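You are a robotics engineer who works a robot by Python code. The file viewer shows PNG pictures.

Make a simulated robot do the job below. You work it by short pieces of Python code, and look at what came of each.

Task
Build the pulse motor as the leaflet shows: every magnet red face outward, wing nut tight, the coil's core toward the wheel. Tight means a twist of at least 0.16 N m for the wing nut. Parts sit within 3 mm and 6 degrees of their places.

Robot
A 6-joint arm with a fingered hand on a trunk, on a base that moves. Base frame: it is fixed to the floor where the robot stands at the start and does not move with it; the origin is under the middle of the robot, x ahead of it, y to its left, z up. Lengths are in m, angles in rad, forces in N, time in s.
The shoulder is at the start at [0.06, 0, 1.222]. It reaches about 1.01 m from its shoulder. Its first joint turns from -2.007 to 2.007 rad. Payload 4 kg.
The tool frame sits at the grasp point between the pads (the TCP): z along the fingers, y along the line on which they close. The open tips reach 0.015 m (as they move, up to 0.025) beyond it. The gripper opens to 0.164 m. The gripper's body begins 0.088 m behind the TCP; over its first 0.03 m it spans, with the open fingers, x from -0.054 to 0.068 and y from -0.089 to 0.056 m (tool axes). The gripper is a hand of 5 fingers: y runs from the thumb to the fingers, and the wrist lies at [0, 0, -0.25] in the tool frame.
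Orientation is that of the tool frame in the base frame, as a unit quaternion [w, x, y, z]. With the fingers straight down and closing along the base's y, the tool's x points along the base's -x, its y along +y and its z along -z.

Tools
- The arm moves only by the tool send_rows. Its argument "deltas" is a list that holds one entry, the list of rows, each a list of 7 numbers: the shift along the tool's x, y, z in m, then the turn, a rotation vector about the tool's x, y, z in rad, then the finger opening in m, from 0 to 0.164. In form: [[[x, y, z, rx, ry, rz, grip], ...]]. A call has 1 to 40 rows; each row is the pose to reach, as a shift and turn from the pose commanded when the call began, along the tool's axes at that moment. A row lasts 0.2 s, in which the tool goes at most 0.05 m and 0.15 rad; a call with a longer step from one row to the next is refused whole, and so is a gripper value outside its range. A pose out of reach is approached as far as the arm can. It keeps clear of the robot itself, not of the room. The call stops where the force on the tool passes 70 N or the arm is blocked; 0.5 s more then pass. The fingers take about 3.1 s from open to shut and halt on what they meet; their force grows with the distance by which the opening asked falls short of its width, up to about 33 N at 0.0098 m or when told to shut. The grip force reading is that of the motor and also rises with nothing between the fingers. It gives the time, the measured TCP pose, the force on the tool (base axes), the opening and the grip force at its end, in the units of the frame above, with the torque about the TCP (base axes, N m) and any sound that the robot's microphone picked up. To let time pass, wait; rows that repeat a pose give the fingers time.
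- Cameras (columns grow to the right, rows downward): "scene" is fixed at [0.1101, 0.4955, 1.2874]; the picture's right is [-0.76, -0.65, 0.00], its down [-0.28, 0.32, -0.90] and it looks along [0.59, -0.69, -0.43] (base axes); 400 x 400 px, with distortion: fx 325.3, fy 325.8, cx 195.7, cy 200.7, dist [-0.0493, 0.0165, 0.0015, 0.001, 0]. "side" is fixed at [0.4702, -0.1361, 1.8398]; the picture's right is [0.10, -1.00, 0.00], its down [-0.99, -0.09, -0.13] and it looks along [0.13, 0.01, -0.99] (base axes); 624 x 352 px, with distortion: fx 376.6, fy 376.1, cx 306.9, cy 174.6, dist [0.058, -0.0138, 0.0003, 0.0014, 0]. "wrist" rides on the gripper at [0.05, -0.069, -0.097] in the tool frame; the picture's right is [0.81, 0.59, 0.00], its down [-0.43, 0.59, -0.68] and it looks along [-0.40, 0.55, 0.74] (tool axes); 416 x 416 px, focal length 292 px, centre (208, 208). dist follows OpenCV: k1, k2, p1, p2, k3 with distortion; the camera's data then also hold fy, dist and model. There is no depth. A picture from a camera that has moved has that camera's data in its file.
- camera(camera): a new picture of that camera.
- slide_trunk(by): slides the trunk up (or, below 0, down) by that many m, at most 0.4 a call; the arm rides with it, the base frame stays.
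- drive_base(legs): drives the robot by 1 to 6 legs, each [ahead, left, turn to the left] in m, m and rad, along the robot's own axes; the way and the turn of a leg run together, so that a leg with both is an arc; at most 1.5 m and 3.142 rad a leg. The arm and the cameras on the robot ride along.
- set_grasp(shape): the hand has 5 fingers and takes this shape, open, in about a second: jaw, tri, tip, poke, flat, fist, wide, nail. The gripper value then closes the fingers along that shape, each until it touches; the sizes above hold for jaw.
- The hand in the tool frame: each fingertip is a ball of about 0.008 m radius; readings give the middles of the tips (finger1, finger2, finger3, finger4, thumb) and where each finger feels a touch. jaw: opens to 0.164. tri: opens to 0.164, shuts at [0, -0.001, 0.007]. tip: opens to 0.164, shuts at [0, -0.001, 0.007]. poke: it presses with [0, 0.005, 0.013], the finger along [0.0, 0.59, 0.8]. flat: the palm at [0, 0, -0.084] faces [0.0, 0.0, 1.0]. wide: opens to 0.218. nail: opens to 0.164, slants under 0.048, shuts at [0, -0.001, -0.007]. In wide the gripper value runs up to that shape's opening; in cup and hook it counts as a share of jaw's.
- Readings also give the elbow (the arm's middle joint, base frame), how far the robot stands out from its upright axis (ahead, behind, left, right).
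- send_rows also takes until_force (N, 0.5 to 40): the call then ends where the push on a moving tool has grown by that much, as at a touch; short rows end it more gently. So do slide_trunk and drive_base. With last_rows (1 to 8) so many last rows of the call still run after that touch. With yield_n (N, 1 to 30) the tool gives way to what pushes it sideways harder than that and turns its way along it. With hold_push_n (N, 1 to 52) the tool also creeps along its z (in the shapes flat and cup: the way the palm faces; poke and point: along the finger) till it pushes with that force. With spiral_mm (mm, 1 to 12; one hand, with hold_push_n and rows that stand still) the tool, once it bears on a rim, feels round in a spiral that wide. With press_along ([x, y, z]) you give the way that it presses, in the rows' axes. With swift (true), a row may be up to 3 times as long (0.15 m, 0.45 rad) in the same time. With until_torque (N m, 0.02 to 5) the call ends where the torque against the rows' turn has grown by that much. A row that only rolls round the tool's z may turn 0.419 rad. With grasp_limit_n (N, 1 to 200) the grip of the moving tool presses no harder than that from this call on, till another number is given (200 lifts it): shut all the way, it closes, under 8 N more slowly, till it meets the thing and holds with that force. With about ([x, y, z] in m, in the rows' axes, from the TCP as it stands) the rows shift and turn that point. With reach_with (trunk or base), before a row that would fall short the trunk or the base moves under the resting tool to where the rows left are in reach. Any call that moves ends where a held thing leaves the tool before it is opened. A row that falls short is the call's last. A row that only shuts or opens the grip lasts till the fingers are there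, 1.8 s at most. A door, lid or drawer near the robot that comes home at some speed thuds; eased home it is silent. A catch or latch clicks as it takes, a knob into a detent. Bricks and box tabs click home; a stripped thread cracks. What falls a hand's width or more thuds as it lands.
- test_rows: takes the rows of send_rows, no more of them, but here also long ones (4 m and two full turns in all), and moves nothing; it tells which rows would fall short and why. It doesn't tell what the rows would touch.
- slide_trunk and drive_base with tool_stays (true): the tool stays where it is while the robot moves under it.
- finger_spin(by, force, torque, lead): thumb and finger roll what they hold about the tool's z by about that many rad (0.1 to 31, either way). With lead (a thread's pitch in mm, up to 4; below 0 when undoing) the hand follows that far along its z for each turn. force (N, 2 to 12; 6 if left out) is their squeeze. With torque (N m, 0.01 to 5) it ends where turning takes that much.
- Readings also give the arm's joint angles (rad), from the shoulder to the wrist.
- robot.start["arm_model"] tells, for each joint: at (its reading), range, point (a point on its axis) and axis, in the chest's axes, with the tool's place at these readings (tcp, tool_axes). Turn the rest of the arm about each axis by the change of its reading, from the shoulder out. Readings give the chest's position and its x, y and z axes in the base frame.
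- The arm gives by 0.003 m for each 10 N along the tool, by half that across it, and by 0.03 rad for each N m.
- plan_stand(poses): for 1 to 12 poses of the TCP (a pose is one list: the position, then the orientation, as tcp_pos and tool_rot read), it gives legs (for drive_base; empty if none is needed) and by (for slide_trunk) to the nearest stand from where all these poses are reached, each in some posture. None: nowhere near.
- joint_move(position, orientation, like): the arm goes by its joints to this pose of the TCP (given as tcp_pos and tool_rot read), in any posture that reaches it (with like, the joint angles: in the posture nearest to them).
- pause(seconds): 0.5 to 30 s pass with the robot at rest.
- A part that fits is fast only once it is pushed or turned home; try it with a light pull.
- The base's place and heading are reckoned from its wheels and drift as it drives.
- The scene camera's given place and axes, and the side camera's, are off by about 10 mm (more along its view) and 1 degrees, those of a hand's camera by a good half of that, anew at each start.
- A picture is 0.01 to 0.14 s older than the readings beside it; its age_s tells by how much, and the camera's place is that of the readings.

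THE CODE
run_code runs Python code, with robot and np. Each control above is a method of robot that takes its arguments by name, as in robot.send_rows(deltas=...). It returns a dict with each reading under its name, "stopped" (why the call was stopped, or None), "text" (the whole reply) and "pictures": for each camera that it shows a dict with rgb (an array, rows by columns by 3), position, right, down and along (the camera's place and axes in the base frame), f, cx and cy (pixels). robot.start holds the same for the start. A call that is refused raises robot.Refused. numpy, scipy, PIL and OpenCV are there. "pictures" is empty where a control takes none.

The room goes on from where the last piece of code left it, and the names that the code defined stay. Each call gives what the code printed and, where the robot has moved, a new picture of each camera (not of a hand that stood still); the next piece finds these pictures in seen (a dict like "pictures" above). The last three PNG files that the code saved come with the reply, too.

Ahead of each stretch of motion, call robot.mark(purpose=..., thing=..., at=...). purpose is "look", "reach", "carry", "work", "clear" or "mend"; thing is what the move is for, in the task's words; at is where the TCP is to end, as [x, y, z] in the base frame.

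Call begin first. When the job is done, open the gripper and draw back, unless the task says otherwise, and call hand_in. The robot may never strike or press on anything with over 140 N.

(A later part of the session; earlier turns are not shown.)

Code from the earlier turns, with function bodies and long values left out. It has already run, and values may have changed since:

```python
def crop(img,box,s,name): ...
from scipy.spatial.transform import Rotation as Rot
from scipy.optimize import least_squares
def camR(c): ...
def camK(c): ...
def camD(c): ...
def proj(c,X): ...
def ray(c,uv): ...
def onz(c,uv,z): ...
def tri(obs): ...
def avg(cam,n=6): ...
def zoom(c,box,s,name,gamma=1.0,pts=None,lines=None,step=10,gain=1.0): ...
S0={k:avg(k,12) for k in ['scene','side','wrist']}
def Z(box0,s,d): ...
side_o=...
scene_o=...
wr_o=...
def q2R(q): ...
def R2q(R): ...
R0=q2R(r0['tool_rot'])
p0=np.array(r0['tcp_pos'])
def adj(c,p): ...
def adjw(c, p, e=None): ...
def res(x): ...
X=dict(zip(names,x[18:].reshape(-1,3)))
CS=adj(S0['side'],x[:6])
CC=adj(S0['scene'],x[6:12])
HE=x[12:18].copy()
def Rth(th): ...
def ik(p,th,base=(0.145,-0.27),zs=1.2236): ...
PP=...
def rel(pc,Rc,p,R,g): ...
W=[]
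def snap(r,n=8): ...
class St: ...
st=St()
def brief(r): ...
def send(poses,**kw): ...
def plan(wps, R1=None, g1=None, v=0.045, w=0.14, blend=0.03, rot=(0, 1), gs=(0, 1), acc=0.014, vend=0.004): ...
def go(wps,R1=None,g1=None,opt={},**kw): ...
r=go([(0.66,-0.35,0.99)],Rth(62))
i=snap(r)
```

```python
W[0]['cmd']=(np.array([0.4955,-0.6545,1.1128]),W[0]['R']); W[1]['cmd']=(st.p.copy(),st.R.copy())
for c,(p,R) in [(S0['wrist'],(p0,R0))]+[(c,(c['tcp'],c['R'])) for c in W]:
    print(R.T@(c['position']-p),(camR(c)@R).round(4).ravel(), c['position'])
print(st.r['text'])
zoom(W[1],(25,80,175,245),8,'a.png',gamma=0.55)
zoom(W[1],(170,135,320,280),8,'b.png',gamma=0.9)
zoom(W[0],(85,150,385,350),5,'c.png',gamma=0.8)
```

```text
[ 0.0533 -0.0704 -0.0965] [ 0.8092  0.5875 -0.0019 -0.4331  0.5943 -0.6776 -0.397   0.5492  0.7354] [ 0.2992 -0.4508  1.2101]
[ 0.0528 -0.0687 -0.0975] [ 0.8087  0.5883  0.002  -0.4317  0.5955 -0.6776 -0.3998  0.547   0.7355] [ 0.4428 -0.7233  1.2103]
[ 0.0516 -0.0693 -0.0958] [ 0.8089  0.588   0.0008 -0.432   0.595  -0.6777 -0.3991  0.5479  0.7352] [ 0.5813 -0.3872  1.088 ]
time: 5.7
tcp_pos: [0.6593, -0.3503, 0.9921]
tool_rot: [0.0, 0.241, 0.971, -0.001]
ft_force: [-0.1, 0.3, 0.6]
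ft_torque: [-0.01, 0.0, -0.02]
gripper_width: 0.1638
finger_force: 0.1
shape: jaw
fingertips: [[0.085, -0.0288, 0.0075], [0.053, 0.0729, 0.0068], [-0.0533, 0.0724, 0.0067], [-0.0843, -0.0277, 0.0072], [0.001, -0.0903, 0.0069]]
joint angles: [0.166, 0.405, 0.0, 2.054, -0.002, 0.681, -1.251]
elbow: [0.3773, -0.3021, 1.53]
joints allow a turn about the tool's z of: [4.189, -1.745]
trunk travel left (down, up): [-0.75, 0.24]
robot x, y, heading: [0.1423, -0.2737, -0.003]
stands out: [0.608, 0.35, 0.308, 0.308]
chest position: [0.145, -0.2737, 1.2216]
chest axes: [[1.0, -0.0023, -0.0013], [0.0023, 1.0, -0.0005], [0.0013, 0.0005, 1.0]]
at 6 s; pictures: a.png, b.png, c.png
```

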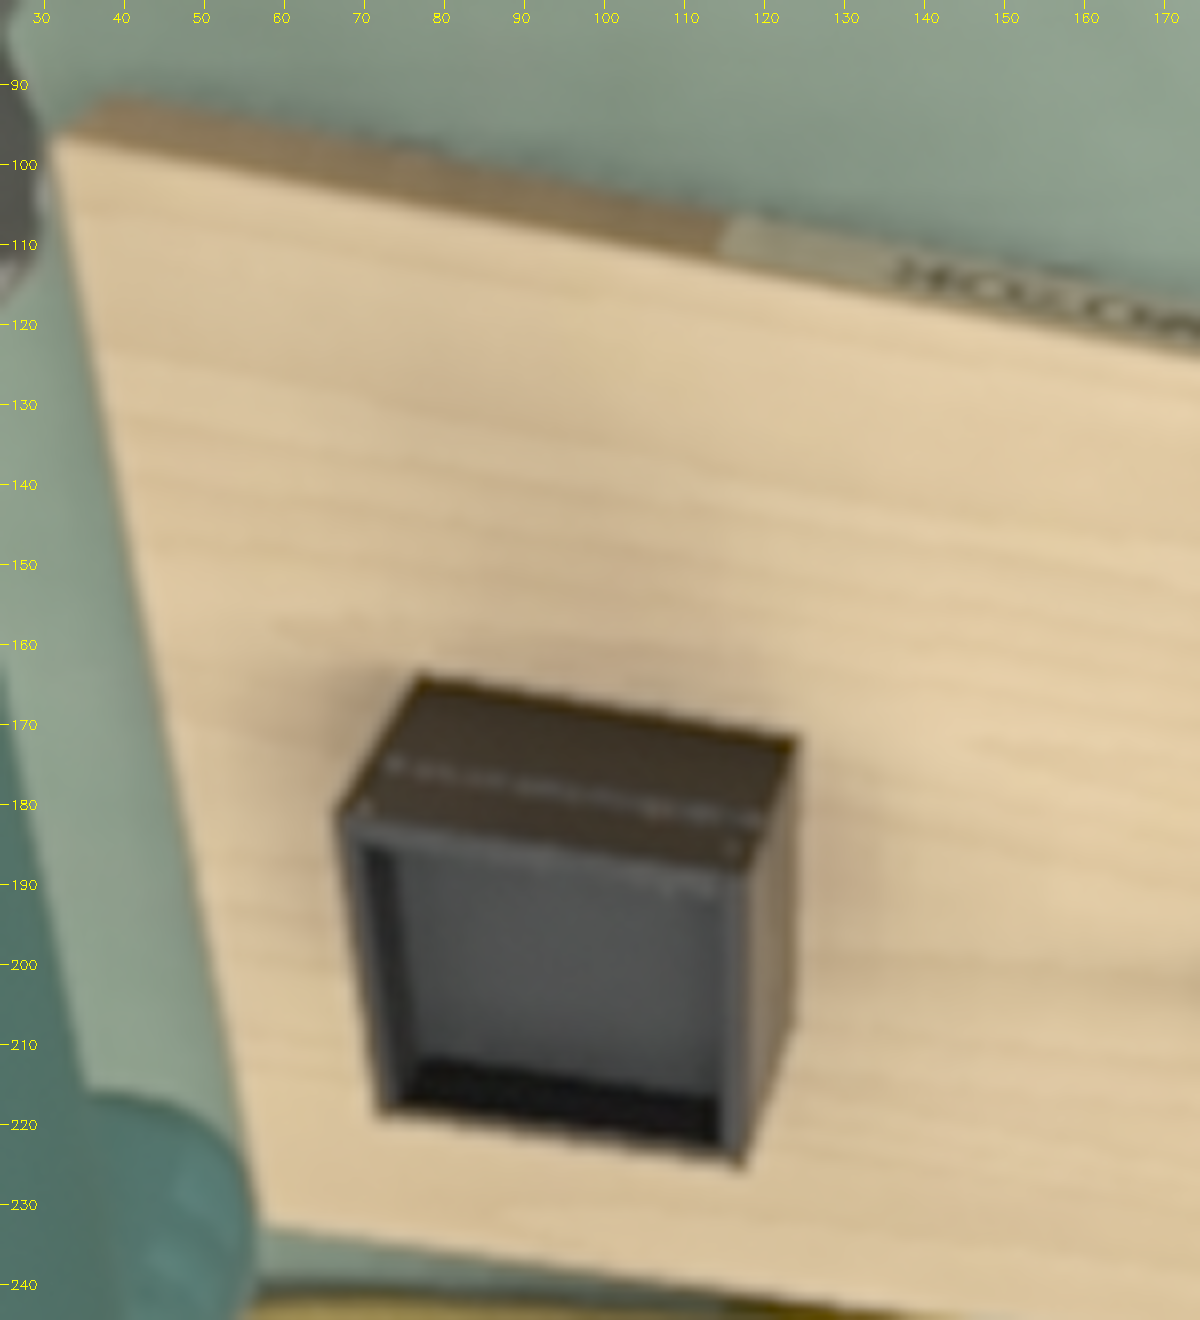

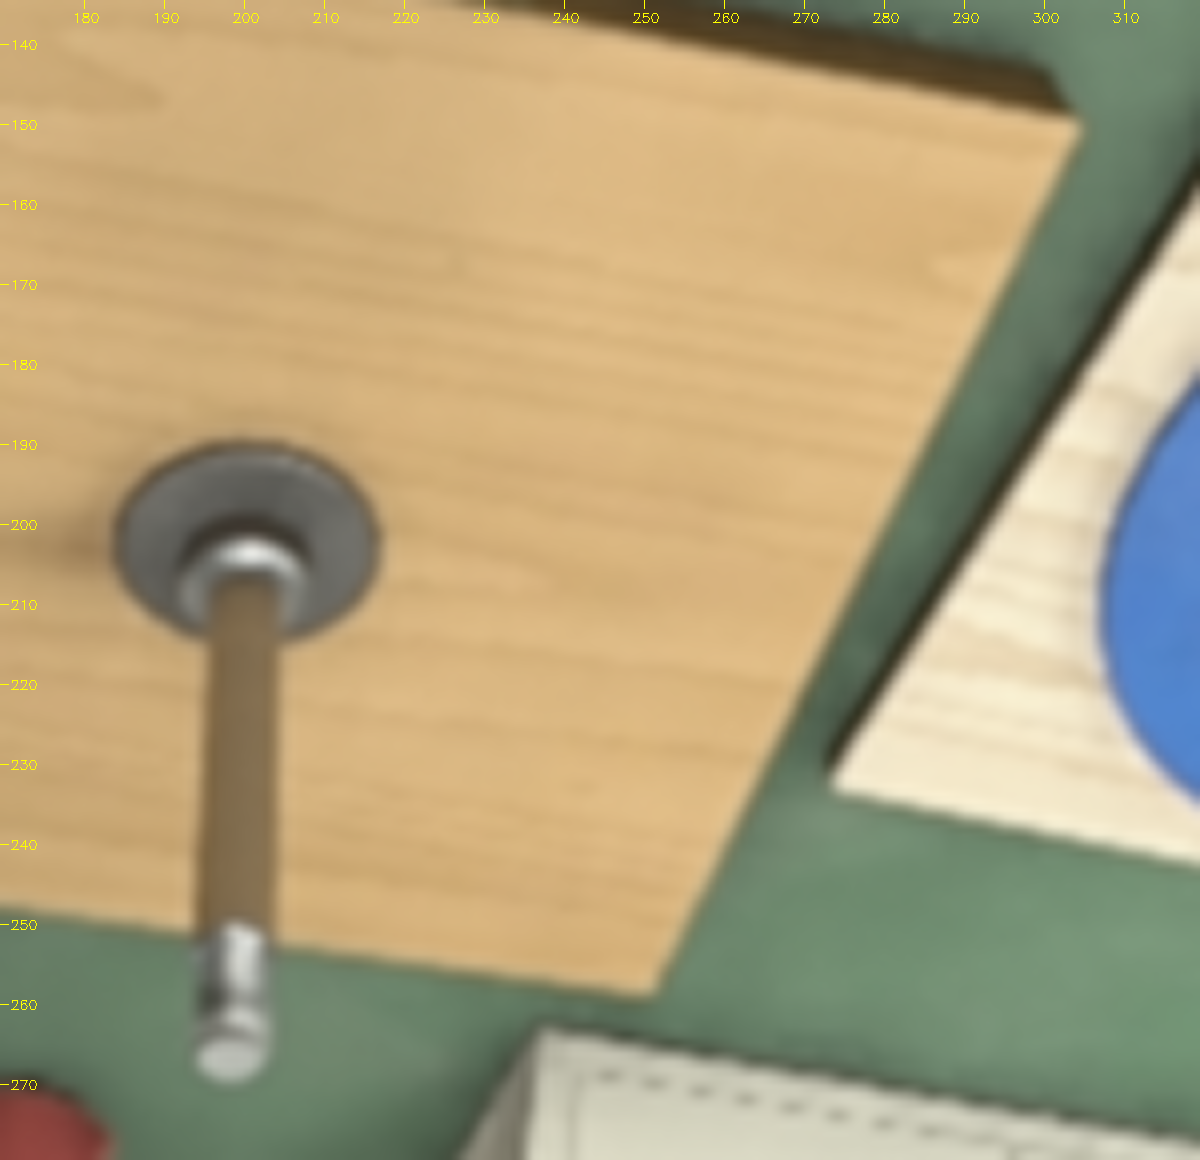

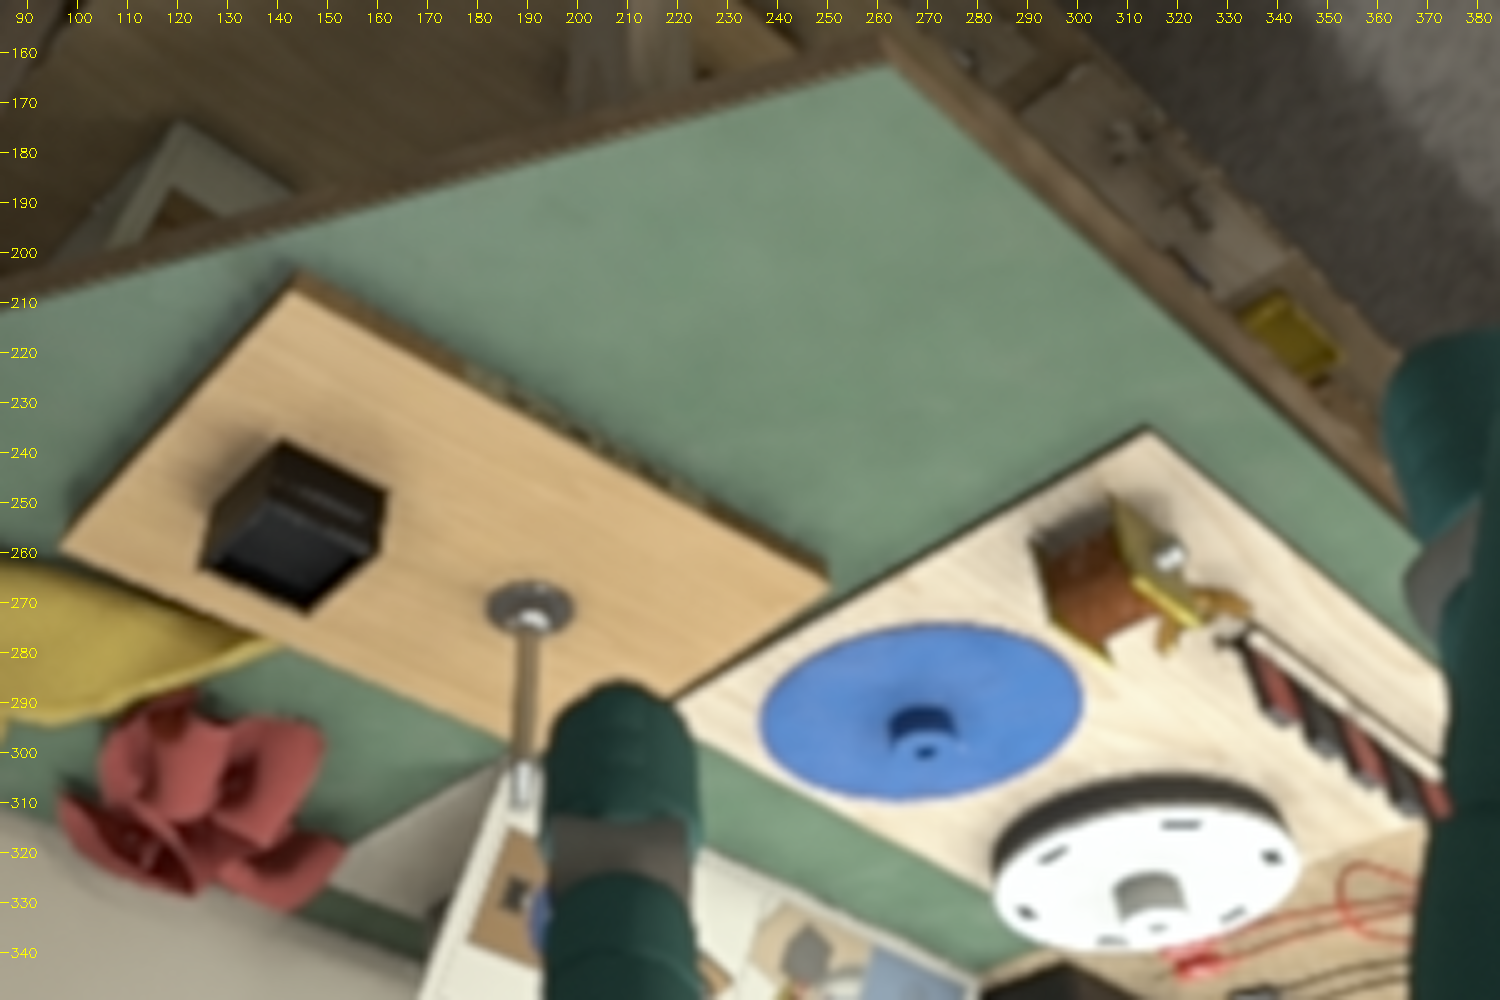

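```python
def snap(r=None,n=8):
    r=st.r if r is None else r
    c=avg('wrist',n); c['tcp']=np.array(r['tcp_pos']); c['R']=q2R(r['tool_rot']); c['tips']=np.array(r['fingertips']); c['q']=r['joint angles']; c['cmd']=(st.p.copy(),st.R.copy())
    W.append(c); p,R=c['cmd']
    print('W',len(W)-1,'cam in cmd',R.T@(c['position']-p),'cam in read',c['R'].T@(c['position']-c['tcp']),'read-cmd',c['tcp']-p)
    return len(W)-1
robot.mark(purpose="reach",thing="wheel",at=[0.672,-0.08,0.96])
r=go([(0.672,-0.08,0.96)],Rth(15))
i=snap(); zoom(W[i],(0,0,416,416),3,'a.png',gamma=0.8,step=20)
```

```text
t 7.9 p [0.6712, -0.0792, 0.9603] th 15.0 zax [ 0.005 -0.004 -1.   ] F [-0.4, 1.1, -0.7] T [-0.01, -0.03, 0.0] w 0.1638 ff 0.1 | stopped: None
    joints allow a turn about the tool's z of: [2.793, -3.142]
W 2 cam in cmd [ 0.052  -0.0722 -0.0955] cam in read [ 0.0505 -0.0713 -0.0957] read-cmd [-0.0008  0.0008  0.0003]
at 8 s; pictures: scene, wrist, side, a.png
```

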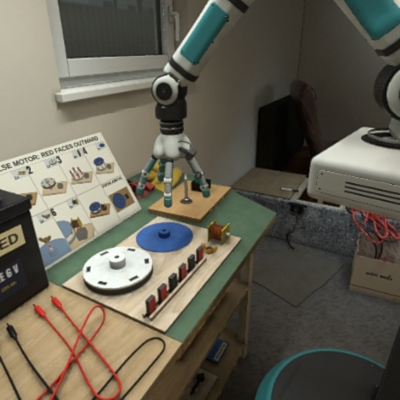

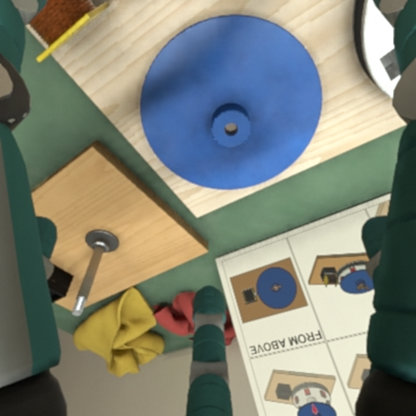

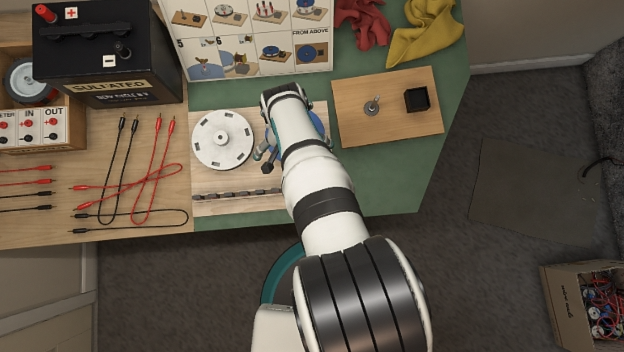

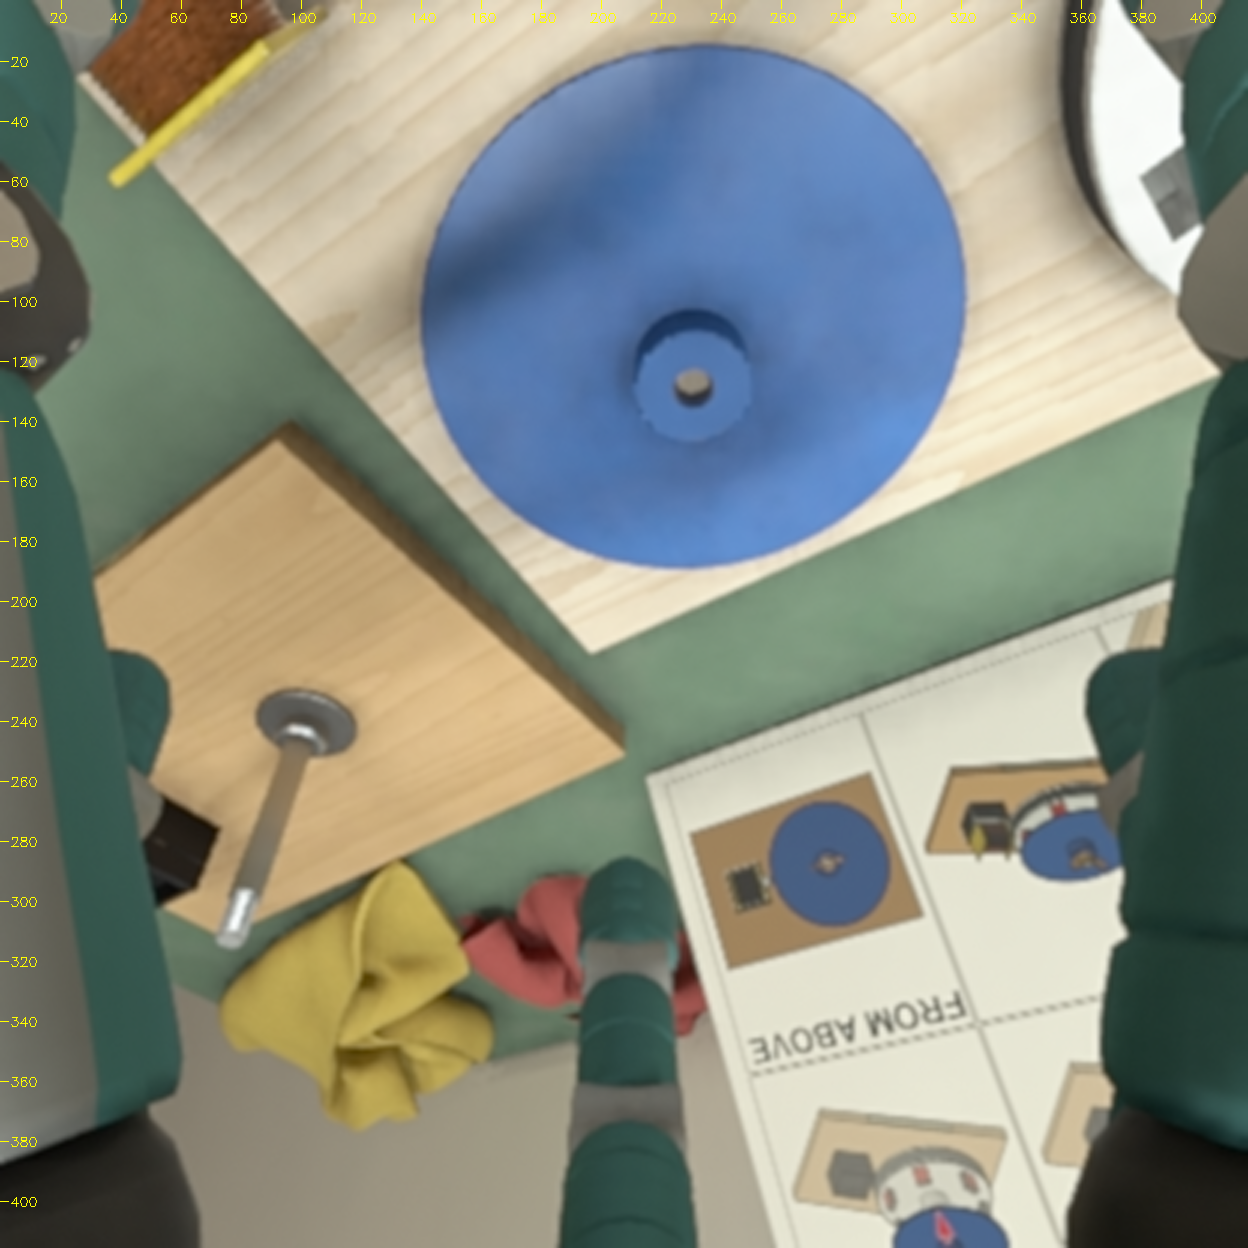

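```python
robot.mark(purpose="reach",thing="wheel",at=[0.681,0.118,0.885])
r=go([(0.681,0.118,0.93),(0.681,0.118,0.885)],Rth(15),0.09,blend=0.06)
i=snap(); print(r['fingertips']); zoom(W[i],(0,0,416,416),3,'a.png',gamma=1.0,step=20)
zoom(W[2],(60,130,230,330),7,'b.png',gamma=0.9)
zoom(W[2],(20,0,330,200),5,'c.png',gamma=0.9)
```

```text
t 10.0 p [0.6805, 0.1163, 0.8843] th 15.0 zax [-0.004 -0.002 -1.   ] F [-0.5, 0.4, -0.6] T [-0.02, 0.01, 0.02] w 0.0783 ff 0.1 | stopped: None
    joints allow a turn about the tool's z of: [2.443, -3.316]
W 3 cam in cmd [ 0.0506 -0.0724 -0.0962] cam in read [ 0.052  -0.0719 -0.0966] read-cmd [-0.0005 -0.0017 -0.0007]
[[0.0383, -0.0116, 0.0042], [0.0227, 0.0318, 0.0039], [-0.0223, 0.0327, 0.0034], [-0.0379, -0.0125, 0.0039], [-0.0001, -0.0492, 0.0063]]
at 10 s; pictures: scene, wrist, side, a.png, b.png, c.png
```

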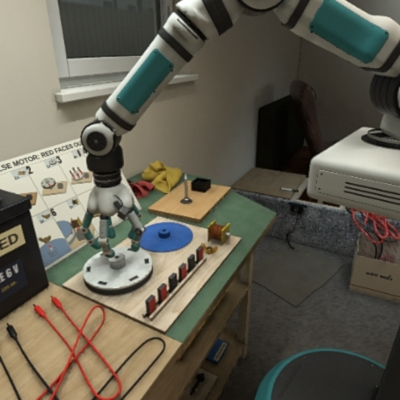

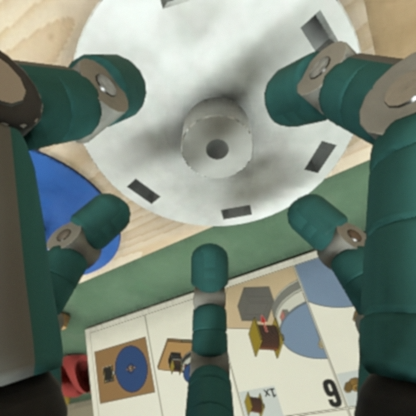

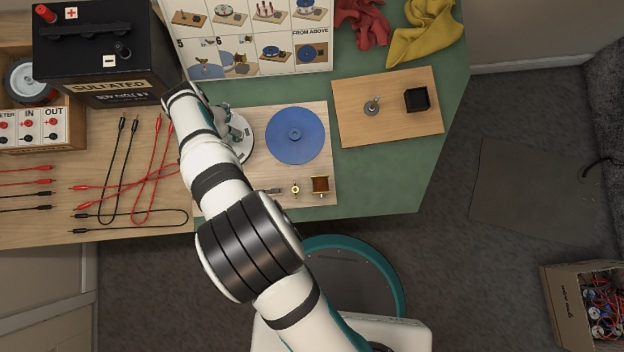

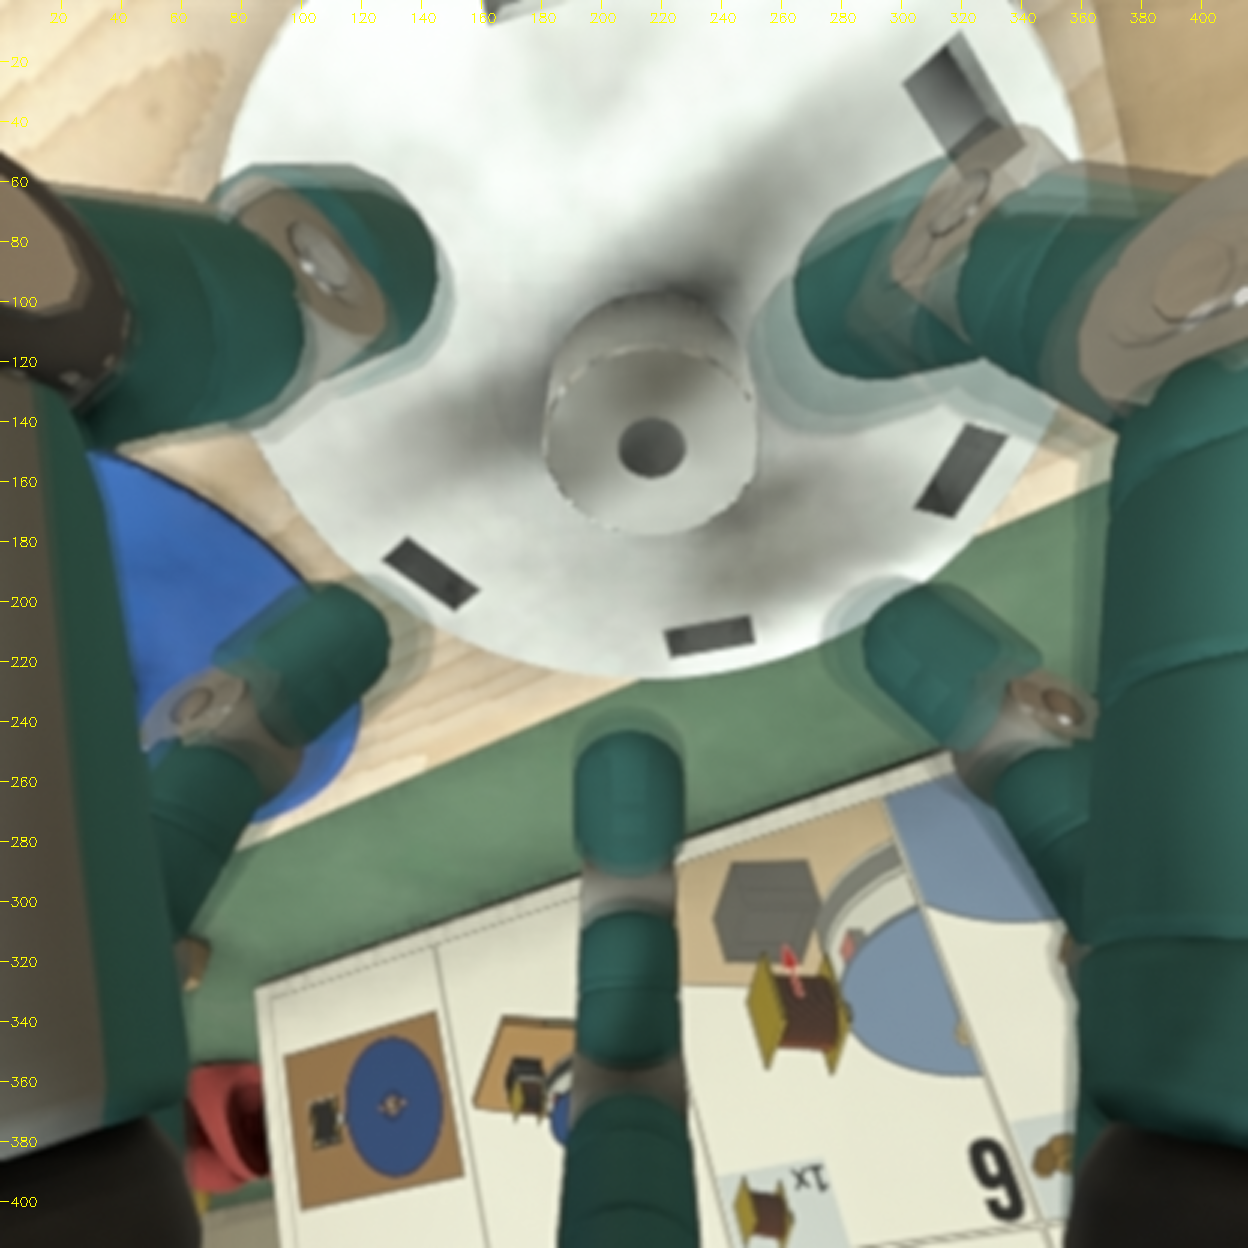

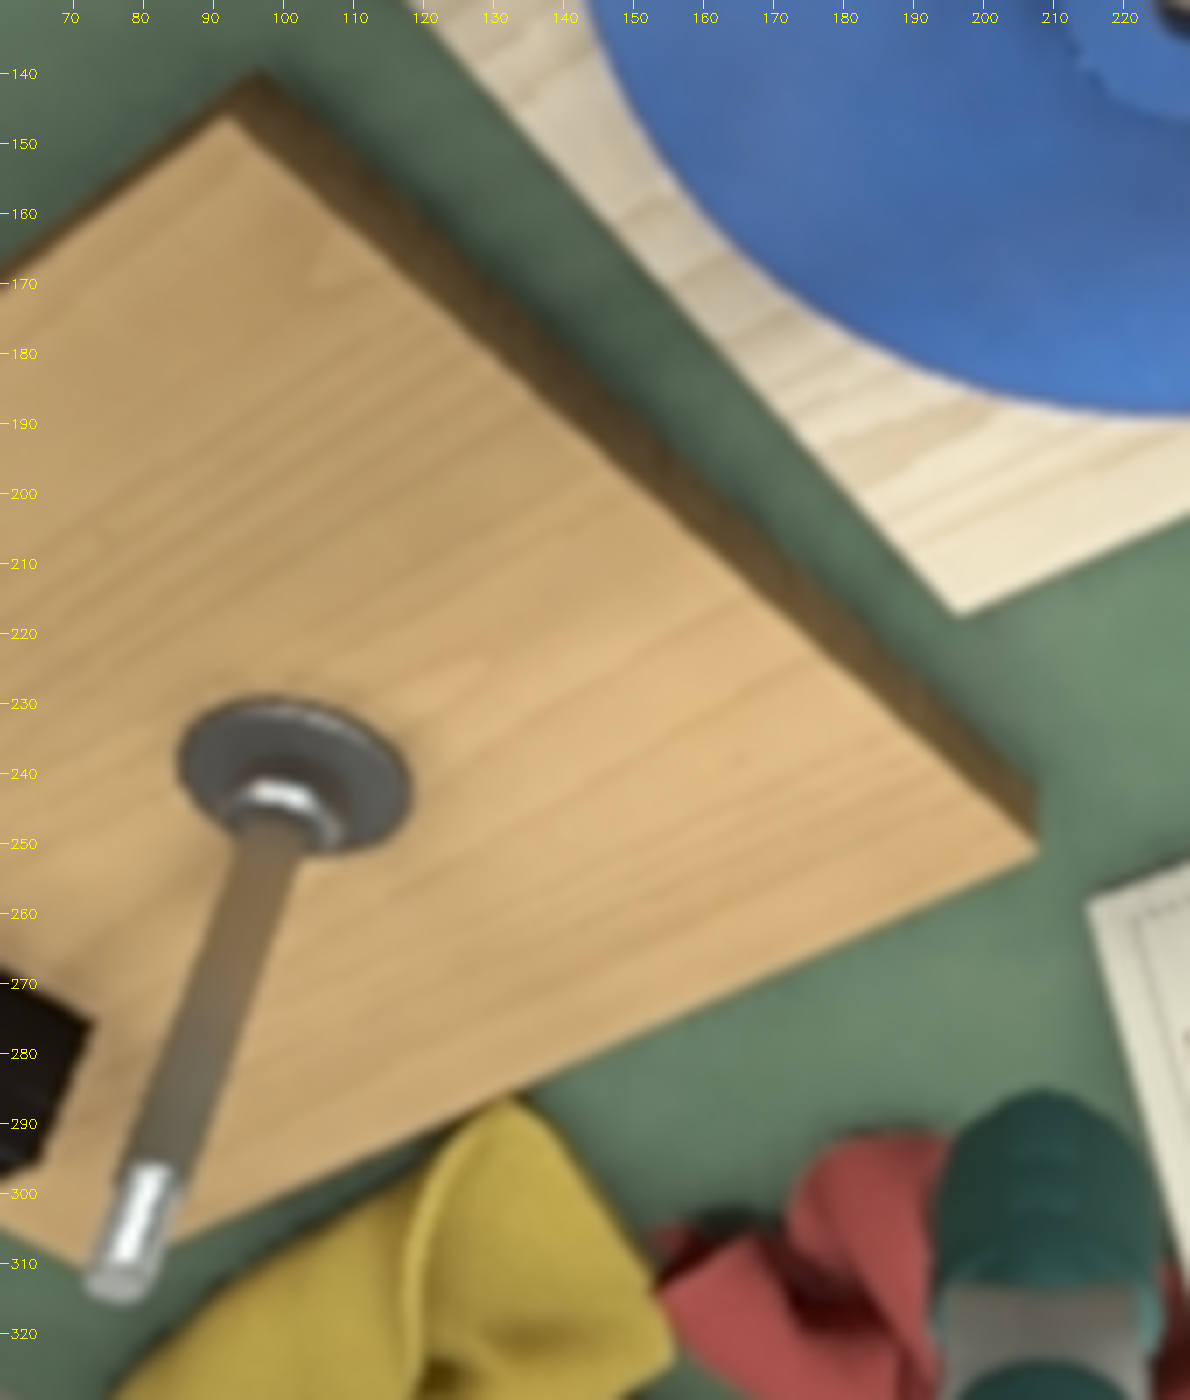

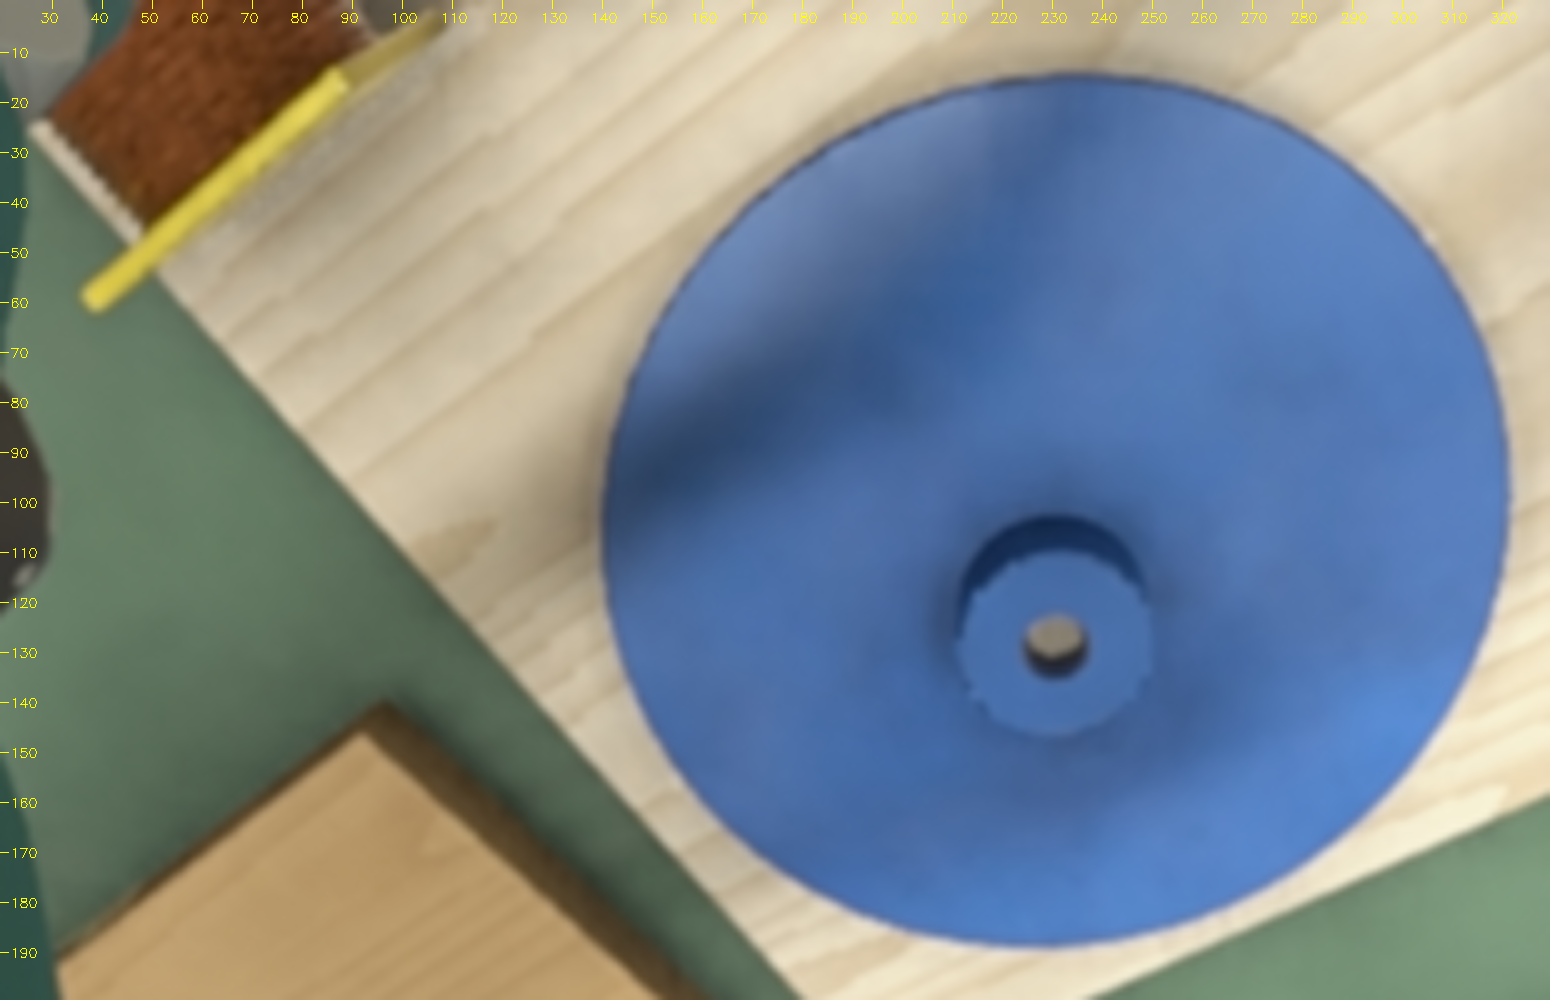

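```python
c=avg('wrist',8); print(c['position'],W[3]['position']); W[3]['rgb']=c['rgb']
s36,c36=np.sin(np.radians(36)),np.cos(np.radians(36))
MT=np.array([0.085*s36,-0.085*c36,-0.097]); al=np.array([-0.6776*s36,0.6776*c36,0.7354]); al/=np.linalg.norm(al); ri=np.array([c36,s36,0])
MR=np.array([ri,np.cross(al,ri),al])   # rows: camera axes in tool frame
def pictool(c):
    U,_,Vt=np.linalg.svd(camR(c)); R=(U@Vt).T@MR
    return c['position']-R@MT,R
for c in W:
    p,R=pictool(c); print(p-c['tcp'],p-c['cmd'][0],Rot.from_matrix(R@c['R'].T).as_rotvec(),Rot.from_matrix(R@c['cmd'][1].T).as_rotvec())
OB={}
OB[0]=Z((85,150),5,dict(bNR=(290,291),bFR=(60,547),bNL=(831,584),shb=(530,607),tNR=(1147,430),lhub=(925,752),whub=(1158,928),sC=(1181,825),sB=(1053,854),sA=(1026,913),sF=(1112,941),sE=(1233,914),sD=(1272,857),hFR=(199,568),hFL=(306,615)))
OB[1]=Z((25,80),8,dict(bNR=(52,138),hNR=(335,815),hNL=(748,875),hFL=(744,1167),hFR=(376,1113)))
OB[1].update(Z((170,135),8,dict(bNL=(1083,122),bFL=(654,997),shb=(246,545),sht=(229,1058),tFR=(829,789),leaf=(541,1027)))); OB[1]['lhub']=(378.3,210.3)
OB[2]=Z((60,130),7,dict(bNL=(228,116),bFL=(1040,851),tFR=(960,618),shb=(295,778),sht=(115,1281),leaf=(1087,905)))
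OB[2].update(Z((20,0),5,dict(lhub=(1055,647),cFR=(88,303),cFL=(343,78))))
OB[3]=Z((0,0),3,dict(whub=(651,447),sB=(431,574),sA=(709,636),sF=(961,471),leaf=(256,989)))
side_o.update(Z((325,55),10,dict(hFR=(1016,312),hNR=(1053,517),hFL=(817,343))))
zoom(W[3],(110,0,370,240),6,'a.png',gamma=1.3,pts=list(OB[3].values()))
```

```text
[0.598  0.1481 0.9812] [0.598  0.1481 0.9812]
[-0.0026 -0.0001  0.0005] [-0.0026 -0.0001  0.0005] [-0.0012 -0.0015 -0.0006] [-0.0012 -0.0015 -0.0006]
[-0.0017  0.0003 -0.0012] [-0.0024 -0.      0.0009] [-0.0006 -0.0005 -0.0003] [-0.0025 -0.0001  0.0018]
[-0.0027 -0.0002 -0.0013] [-0.0035  0.0006 -0.001 ] [ 0.0004  0.0003 -0.0009] [-0.0032 -0.0044 -0.0017]
[-0.0034  0.0012 -0.0002] [-0.0039 -0.0005 -0.0009] [ 0.0003 -0.0017 -0.0002] [-0.0016  0.0023  0.0002]
at 10 s; pictures: a.png
```

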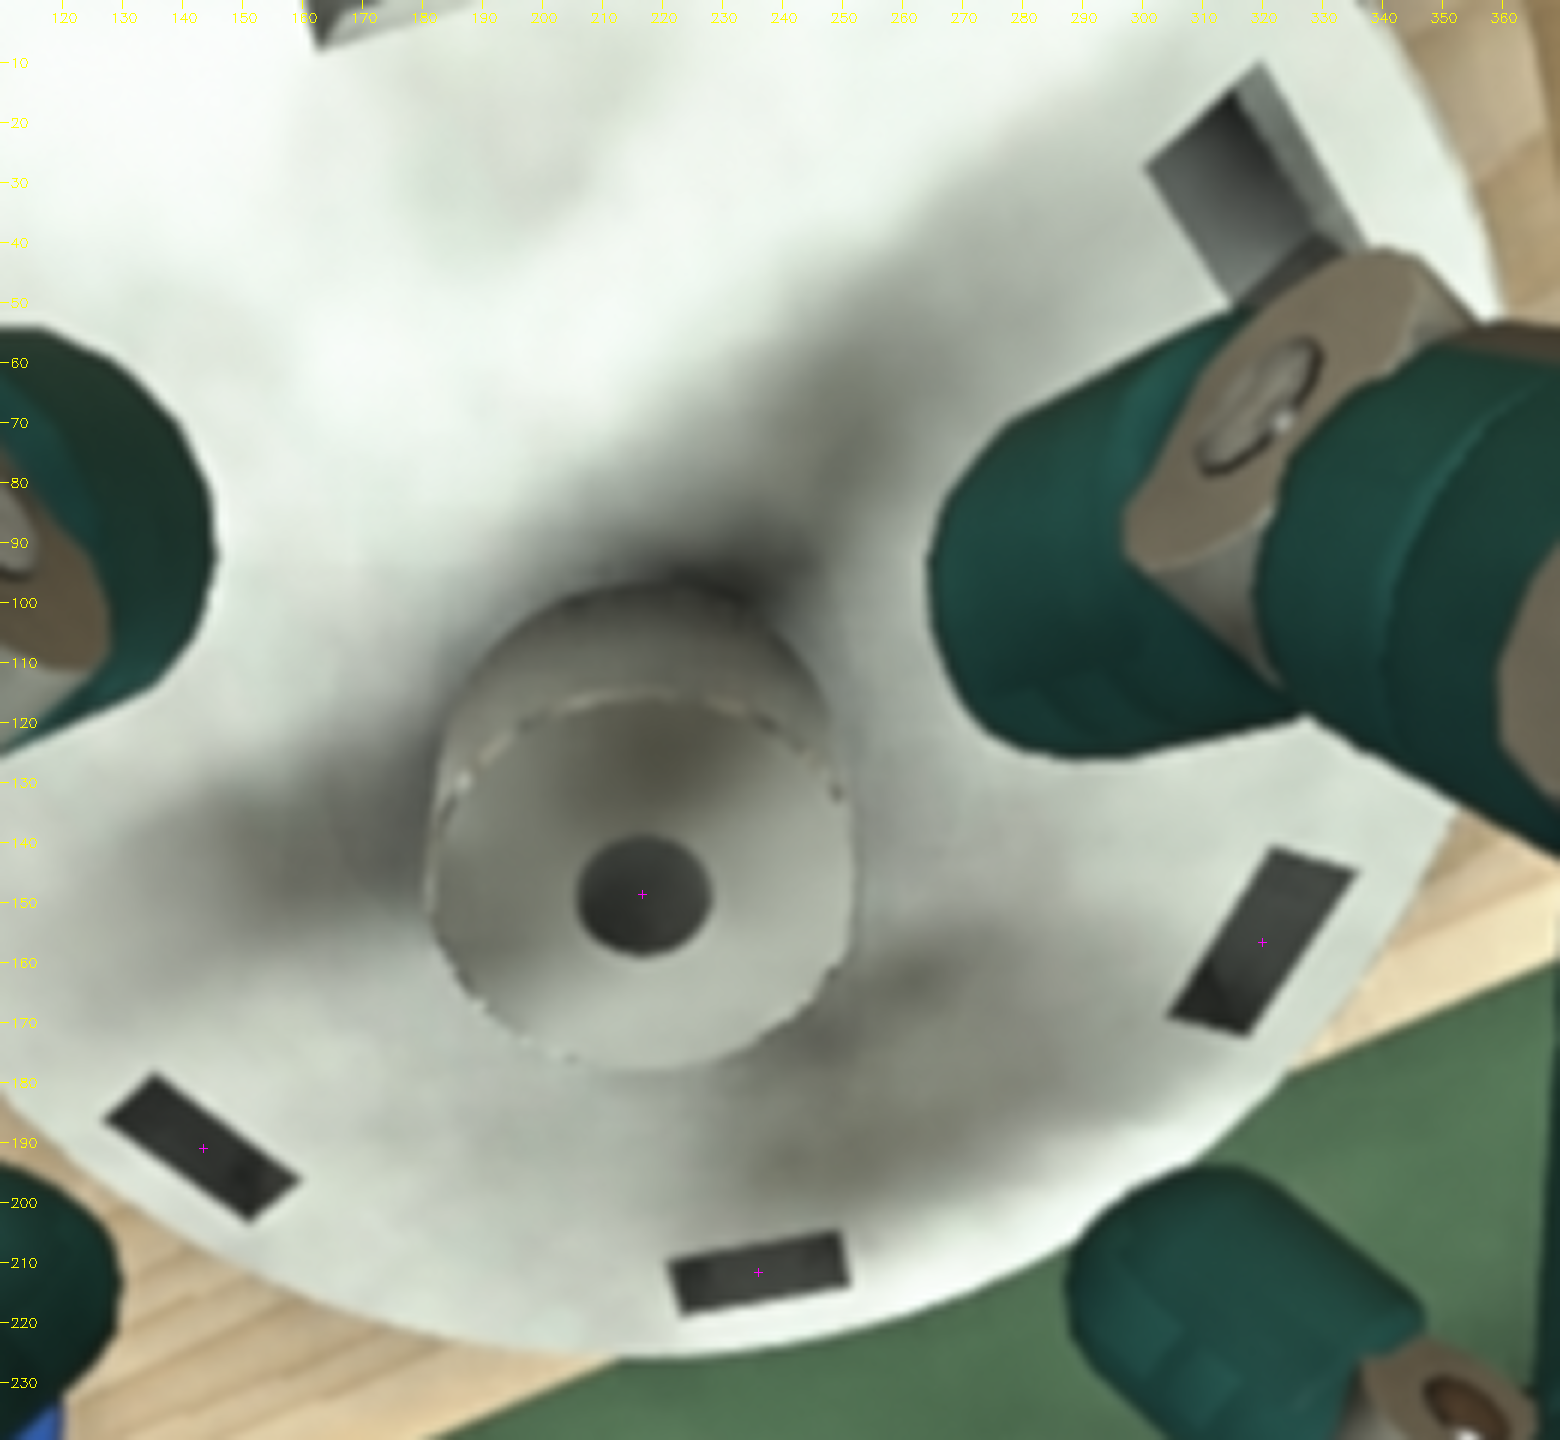

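```python
OB[3].update(Z((110,0),6,dict(whub=(644,896),sB=(202,1147),sA=(759,1273),sF=(1262,942))))
BIAS=np.array([-0.0026,0.0003,-0.0005])
def toolest(c):
    # fused tool pose in the frame of the readings
    p,R=pictool(c); rv=Rot.from_matrix(c['R']@R.T).as_rotvec()
    return 0.5*(p-BIAS+c['tcp']),Rot.from_rotvec(0.4*rv).as_matrix()@R
def wcam(p,R,he):
    Rc=Rot.from_rotvec(he[3:6]).as_matrix()@MR@R.T
    return dict(position=p+R@(MT+he[:3]),right=Rc[0],down=Rc[1],along=Rc[2],f=291.5,cx=208.,cy=208.)
def perturb(p,R,e): return p+e[:3],Rot.from_rotvec(e[3:]).as_matrix()@R
groups=[['tFR','tNR','tNL','tFL'],['sA','sB','sC','sD','sE','sF'],['m1','m2','m3','m4','m5','m6'],['cFL','cFR','cNL','cNR'],['bFL','bFR','bNR','bNL'],['hFL','hFR','hNR','hNL']]
for k in ['hFL','hFR','hNR','hNL']: X[k]=onz(W[1],[OB[1][k]],0.826)[0]
X['leaf']=onz(W[1],[OB[1]['leaf']],0.785)[0]
extra=[]
def BA(verbose=True):
    global X,CS,CC,HE,PE
    names=sorted(set(side_o)|set(scene_o)|set(k for o in OB.values() for k in o)); ids=sorted(OB)
    T={i:toolest(W[i]) for i in ids}; n0=18+6+6*len(ids)
    def parts(x):
        cams={'side':(adj(S0['side'],x[:6]),side_o,0.35),'scene':(adj(S0['scene'],x[6:12]),scene_o,0.35),
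              'w0':(wcam(*perturb(p0,R0,x[18:24]),x[12:18]),wr_o,0.4)}
        for j,i in enumerate(ids): cams[i]=(wcam(*perturb(*T[i],x[24+6*j:30+6*j]),x[12:18]),OB[i],0.35)
        return cams,dict(zip(names,x[n0:].reshape(-1,3)))
    def res(x):
        cams,Y=parts(x); r=[]
        for c,o,sg in cams.values(): r.append(((proj(c,[Y[k] for k in o])-np.array(list(o.values())))/sg).ravel())
        for g in groups:
            z=np.array([Y[k][2] for k in g]); r.append((z-z.mean())/0.0002)
        r.append((Y['sht']-Y['shb'])[:2]/0.0003)
        r.append((np.mean([Y['s'+k] for k in 'ABCDEF'],0)-Y['whub'])[:2]/0.0002)
        for f in extra: r.append(np.atleast_1d(f(Y,x[12:18])))
        r+= [x[:3]/0.012,x[3:6]/0.015,x[6:9]/0.012,x[9:12]/0.015,x[12:15]/0.004,x[15:18]/0.007,x[18:24]/np.array([.005,.005,.001,.001,.001,.006])]
        r.append((x[24:n0].reshape(-1,6)/np.array([.0005,.0005,.0005,.0007,.0007,.0007])).ravel())
        return np.concatenate(r)
    x0=np.r_[np.zeros(n0),np.array([X[k] for k in names]).ravel()]
    s=least_squares(res,x0,loss='soft_l1',f_scale=2.0,x_scale='jac'); x=s.x
    cams,Y=parts(x); X.update(Y); CS=cams['side'][0]; CC=cams['scene'][0]; HE=x[12:18].copy(); PE={i:x[24+6*j:30+6*j] for j,i in enumerate(ids)}
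    cov=np.linalg.inv(s.jac.T@s.jac); sd=np.sqrt(np.diag(cov))
    print('cost',s.cost,'HE',HE,'sd',sd[12:18])
    if verbose:
        print(x[:12].reshape(2,6)); print(x[18:n0].reshape(-1,6))
        for k,(c,o,sg) in cams.items():
            e=proj(c,[Y[n] for n in o])-np.array(list(o.values()))
            print(k,'rms %.2f'%np.sqrt((e**2).mean()),{n:ee.round(1).tolist() for n,ee in zip(o,e) if np.abs(ee).max()>0.7})
        for j,k in enumerate(names): print(k,Y[k],sd[n0+3*j:n0+3*j+3])
    return cams
cams=BA()
```

```text
cost 37.80624734937744 HE [-0.0047  0.0041  0.0005 -0.0108 -0.0008 -0.001 ] sd [0.0016 0.0017 0.0037 0.0014 0.0021 0.0021]
[[ 0.0008 -0.0047 -0.0041  0.0033 -0.0023  0.0003]
 [-0.0025 -0.0029  0.0102  0.0111 -0.0126 -0.0106]]
[[-0.0009 -0.0039  0.0005  0.0003  0.0001 -0.0021]
 [-0.     -0.      0.0002 -0.0001 -0.     -0.    ]
 [ 0.0001  0.0002 -0.0005  0.0002  0.     -0.0001]
 [-0.0002 -0.      0.0002 -0.0002  0.0002  0.0004]
 [ 0.0001 -0.0001 -0.      0.0001  0.0001 -0.0002]]
side rms 0.17 {}
scene rms 0.18 {}
w0 rms 0.23 {'tNL': [0.0, 0.8]}
0 rms 0.23 {}
1 rms 0.20 {}
2 rms 0.20 {}
3 rms 0.07 {}
bFL [ 0.888  -0.1644  0.8009] [0.001  0.001  0.0038]
bFR [ 0.9586 -0.4449  0.8009] [0.0012 0.0011 0.0038]
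bNL [ 0.6948 -0.2136  0.8008] [0.0012 0.0012 0.0038]
bNR [ 0.7661 -0.494   0.8008] [0.0011 0.0012 0.0038]
cFL [ 0.6009 -0.1344  0.8403] [0.0015 0.0014 0.0038]
cFR [ 0.6099 -0.1828  0.8403] [0.0014 0.0014 0.0038]
cNL [ 0.5575 -0.1426  0.8403] [0.0016 0.0016 0.0038]
cNR [ 0.5668 -0.1909  0.8403] [0.0016 0.0016 0.0038]
hFL [ 0.8675 -0.3735  0.8365] [0.0011 0.001  0.0039]
hFR [ 0.8801 -0.4257  0.8366] [0.0012 0.001  0.0039]
hNL [ 0.8109 -0.3874  0.8365] [0.0012 0.0011 0.0039]
hNR [ 0.825  -0.4396  0.8366] [0.0012 0.0011 0.0039]
leaf [ 0.9245 -0.1678  0.7863] [0.001  0.001  0.0039]
lhub [ 0.7208 -0.0782  0.8117] [0.0013 0.0013 0.0038]
m1 [0.5189 0.162  0.8356] [0.002  0.0019 0.0038]
m2 [0.5265 0.1205 0.8356] [0.002  0.0019 0.0038]
m3 [0.5339 0.0792 0.8356] [0.0019 0.0018 0.0038]
m4 [0.5415 0.0383 0.8356] [0.0018 0.0018 0.0038]
m5 [ 0.5489 -0.0023  0.8356] [0.0018 0.0017 0.0038]
m6 [ 0.5562 -0.0434  0.8356] [0.0017 0.0017 0.0038]
nut [ 0.5663 -0.0952  0.8025] [0.0018 0.0017 0.0041]
sA [0.755  0.1094 0.8169] [0.0016 0.0014 0.0038]
sB [0.7117 0.0532 0.8169] [0.0015 0.0014 0.0038]
sC [0.6416 0.0627 0.817 ] [0.0017 0.0016 0.0038]
sD [0.614  0.1277 0.817 ] [0.0018 0.0017 0.0038]
sE [0.6575 0.1844 0.8169] [0.0019 0.0018 0.0038]
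sF [0.728  0.1751 0.8169] [0.0017 0.0016 0.0038]
shb [ 0.8163 -0.2862  0.8025] [0.0009 0.001  0.0039]
sht [ 0.8164 -0.2862  0.9035] [0.0009 0.001  0.0038]
tFL [0.7593 0.2331 0.7897] [0.002  0.0018 0.0038]
tFR [ 0.8331 -0.1589  0.7897] [0.0011 0.0011 0.0038]
tNL [0.465  0.1767 0.7896] [0.0021 0.002  0.0038]
tNR [ 0.5377 -0.2141  0.7896] [0.0015 0.0016 0.0038]
whub [0.6846 0.1187 0.8416] [0.0016 0.0015 0.0039]
at 10 s; pictures: none, as the robot has not moved
```

```python
t=robot.test_rows(deltas=[[[0,0,0,0,0,0,0.09]]]); print(t['text'])
def tcam(he=None): return wcam(np.zeros(3),np.eye(3),HE if he is None else he)
def sphere_outline(c,P,rad,n=40):
    d=P-c['position']; D=np.linalg.norm(d); d/=D; a=np.cross(d,[0.3,0.2,1]); a/=np.linalg.norm(a); b=np.cross(d,a)
    s=rad/D; t=np.linspace(0,2*np.pi,n)
    return proj(c,c['position']+d*np.sqrt(1-s*s)+s*(np.outer(np.cos(t),a)+np.outer(np.sin(t),b)))
ang=np.radians([-18,54,126,198,270])
tp3=np.c_[0.053*np.cos(ang),0.053*np.sin(ang),np.full(5,0.007)]
zoom(W[3],(40,40,380,320),4,'a.png',gamma=0.7,lines=[sphere_outline(tcam(),P,0.008) for P in tp3])
zoom(W[1],(20,180,400,330),4,'b.png',gamma=0.6,lines=[sphere_outline(tcam(),P,0.008) for P in W[1]['tips']])
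```

```text
every row is in reach
fingertips at the last pose, as now bent (base frame): [[0.654, 0.159, 0.88], [0.711, 0.156, 0.88], [0.726, 0.101, 0.88], [0.678, 0.068, 0.88], [0.63, 0.104, 0.88]]
at 10 s; pictures: scene, wrist, side, a.png, b.png
```

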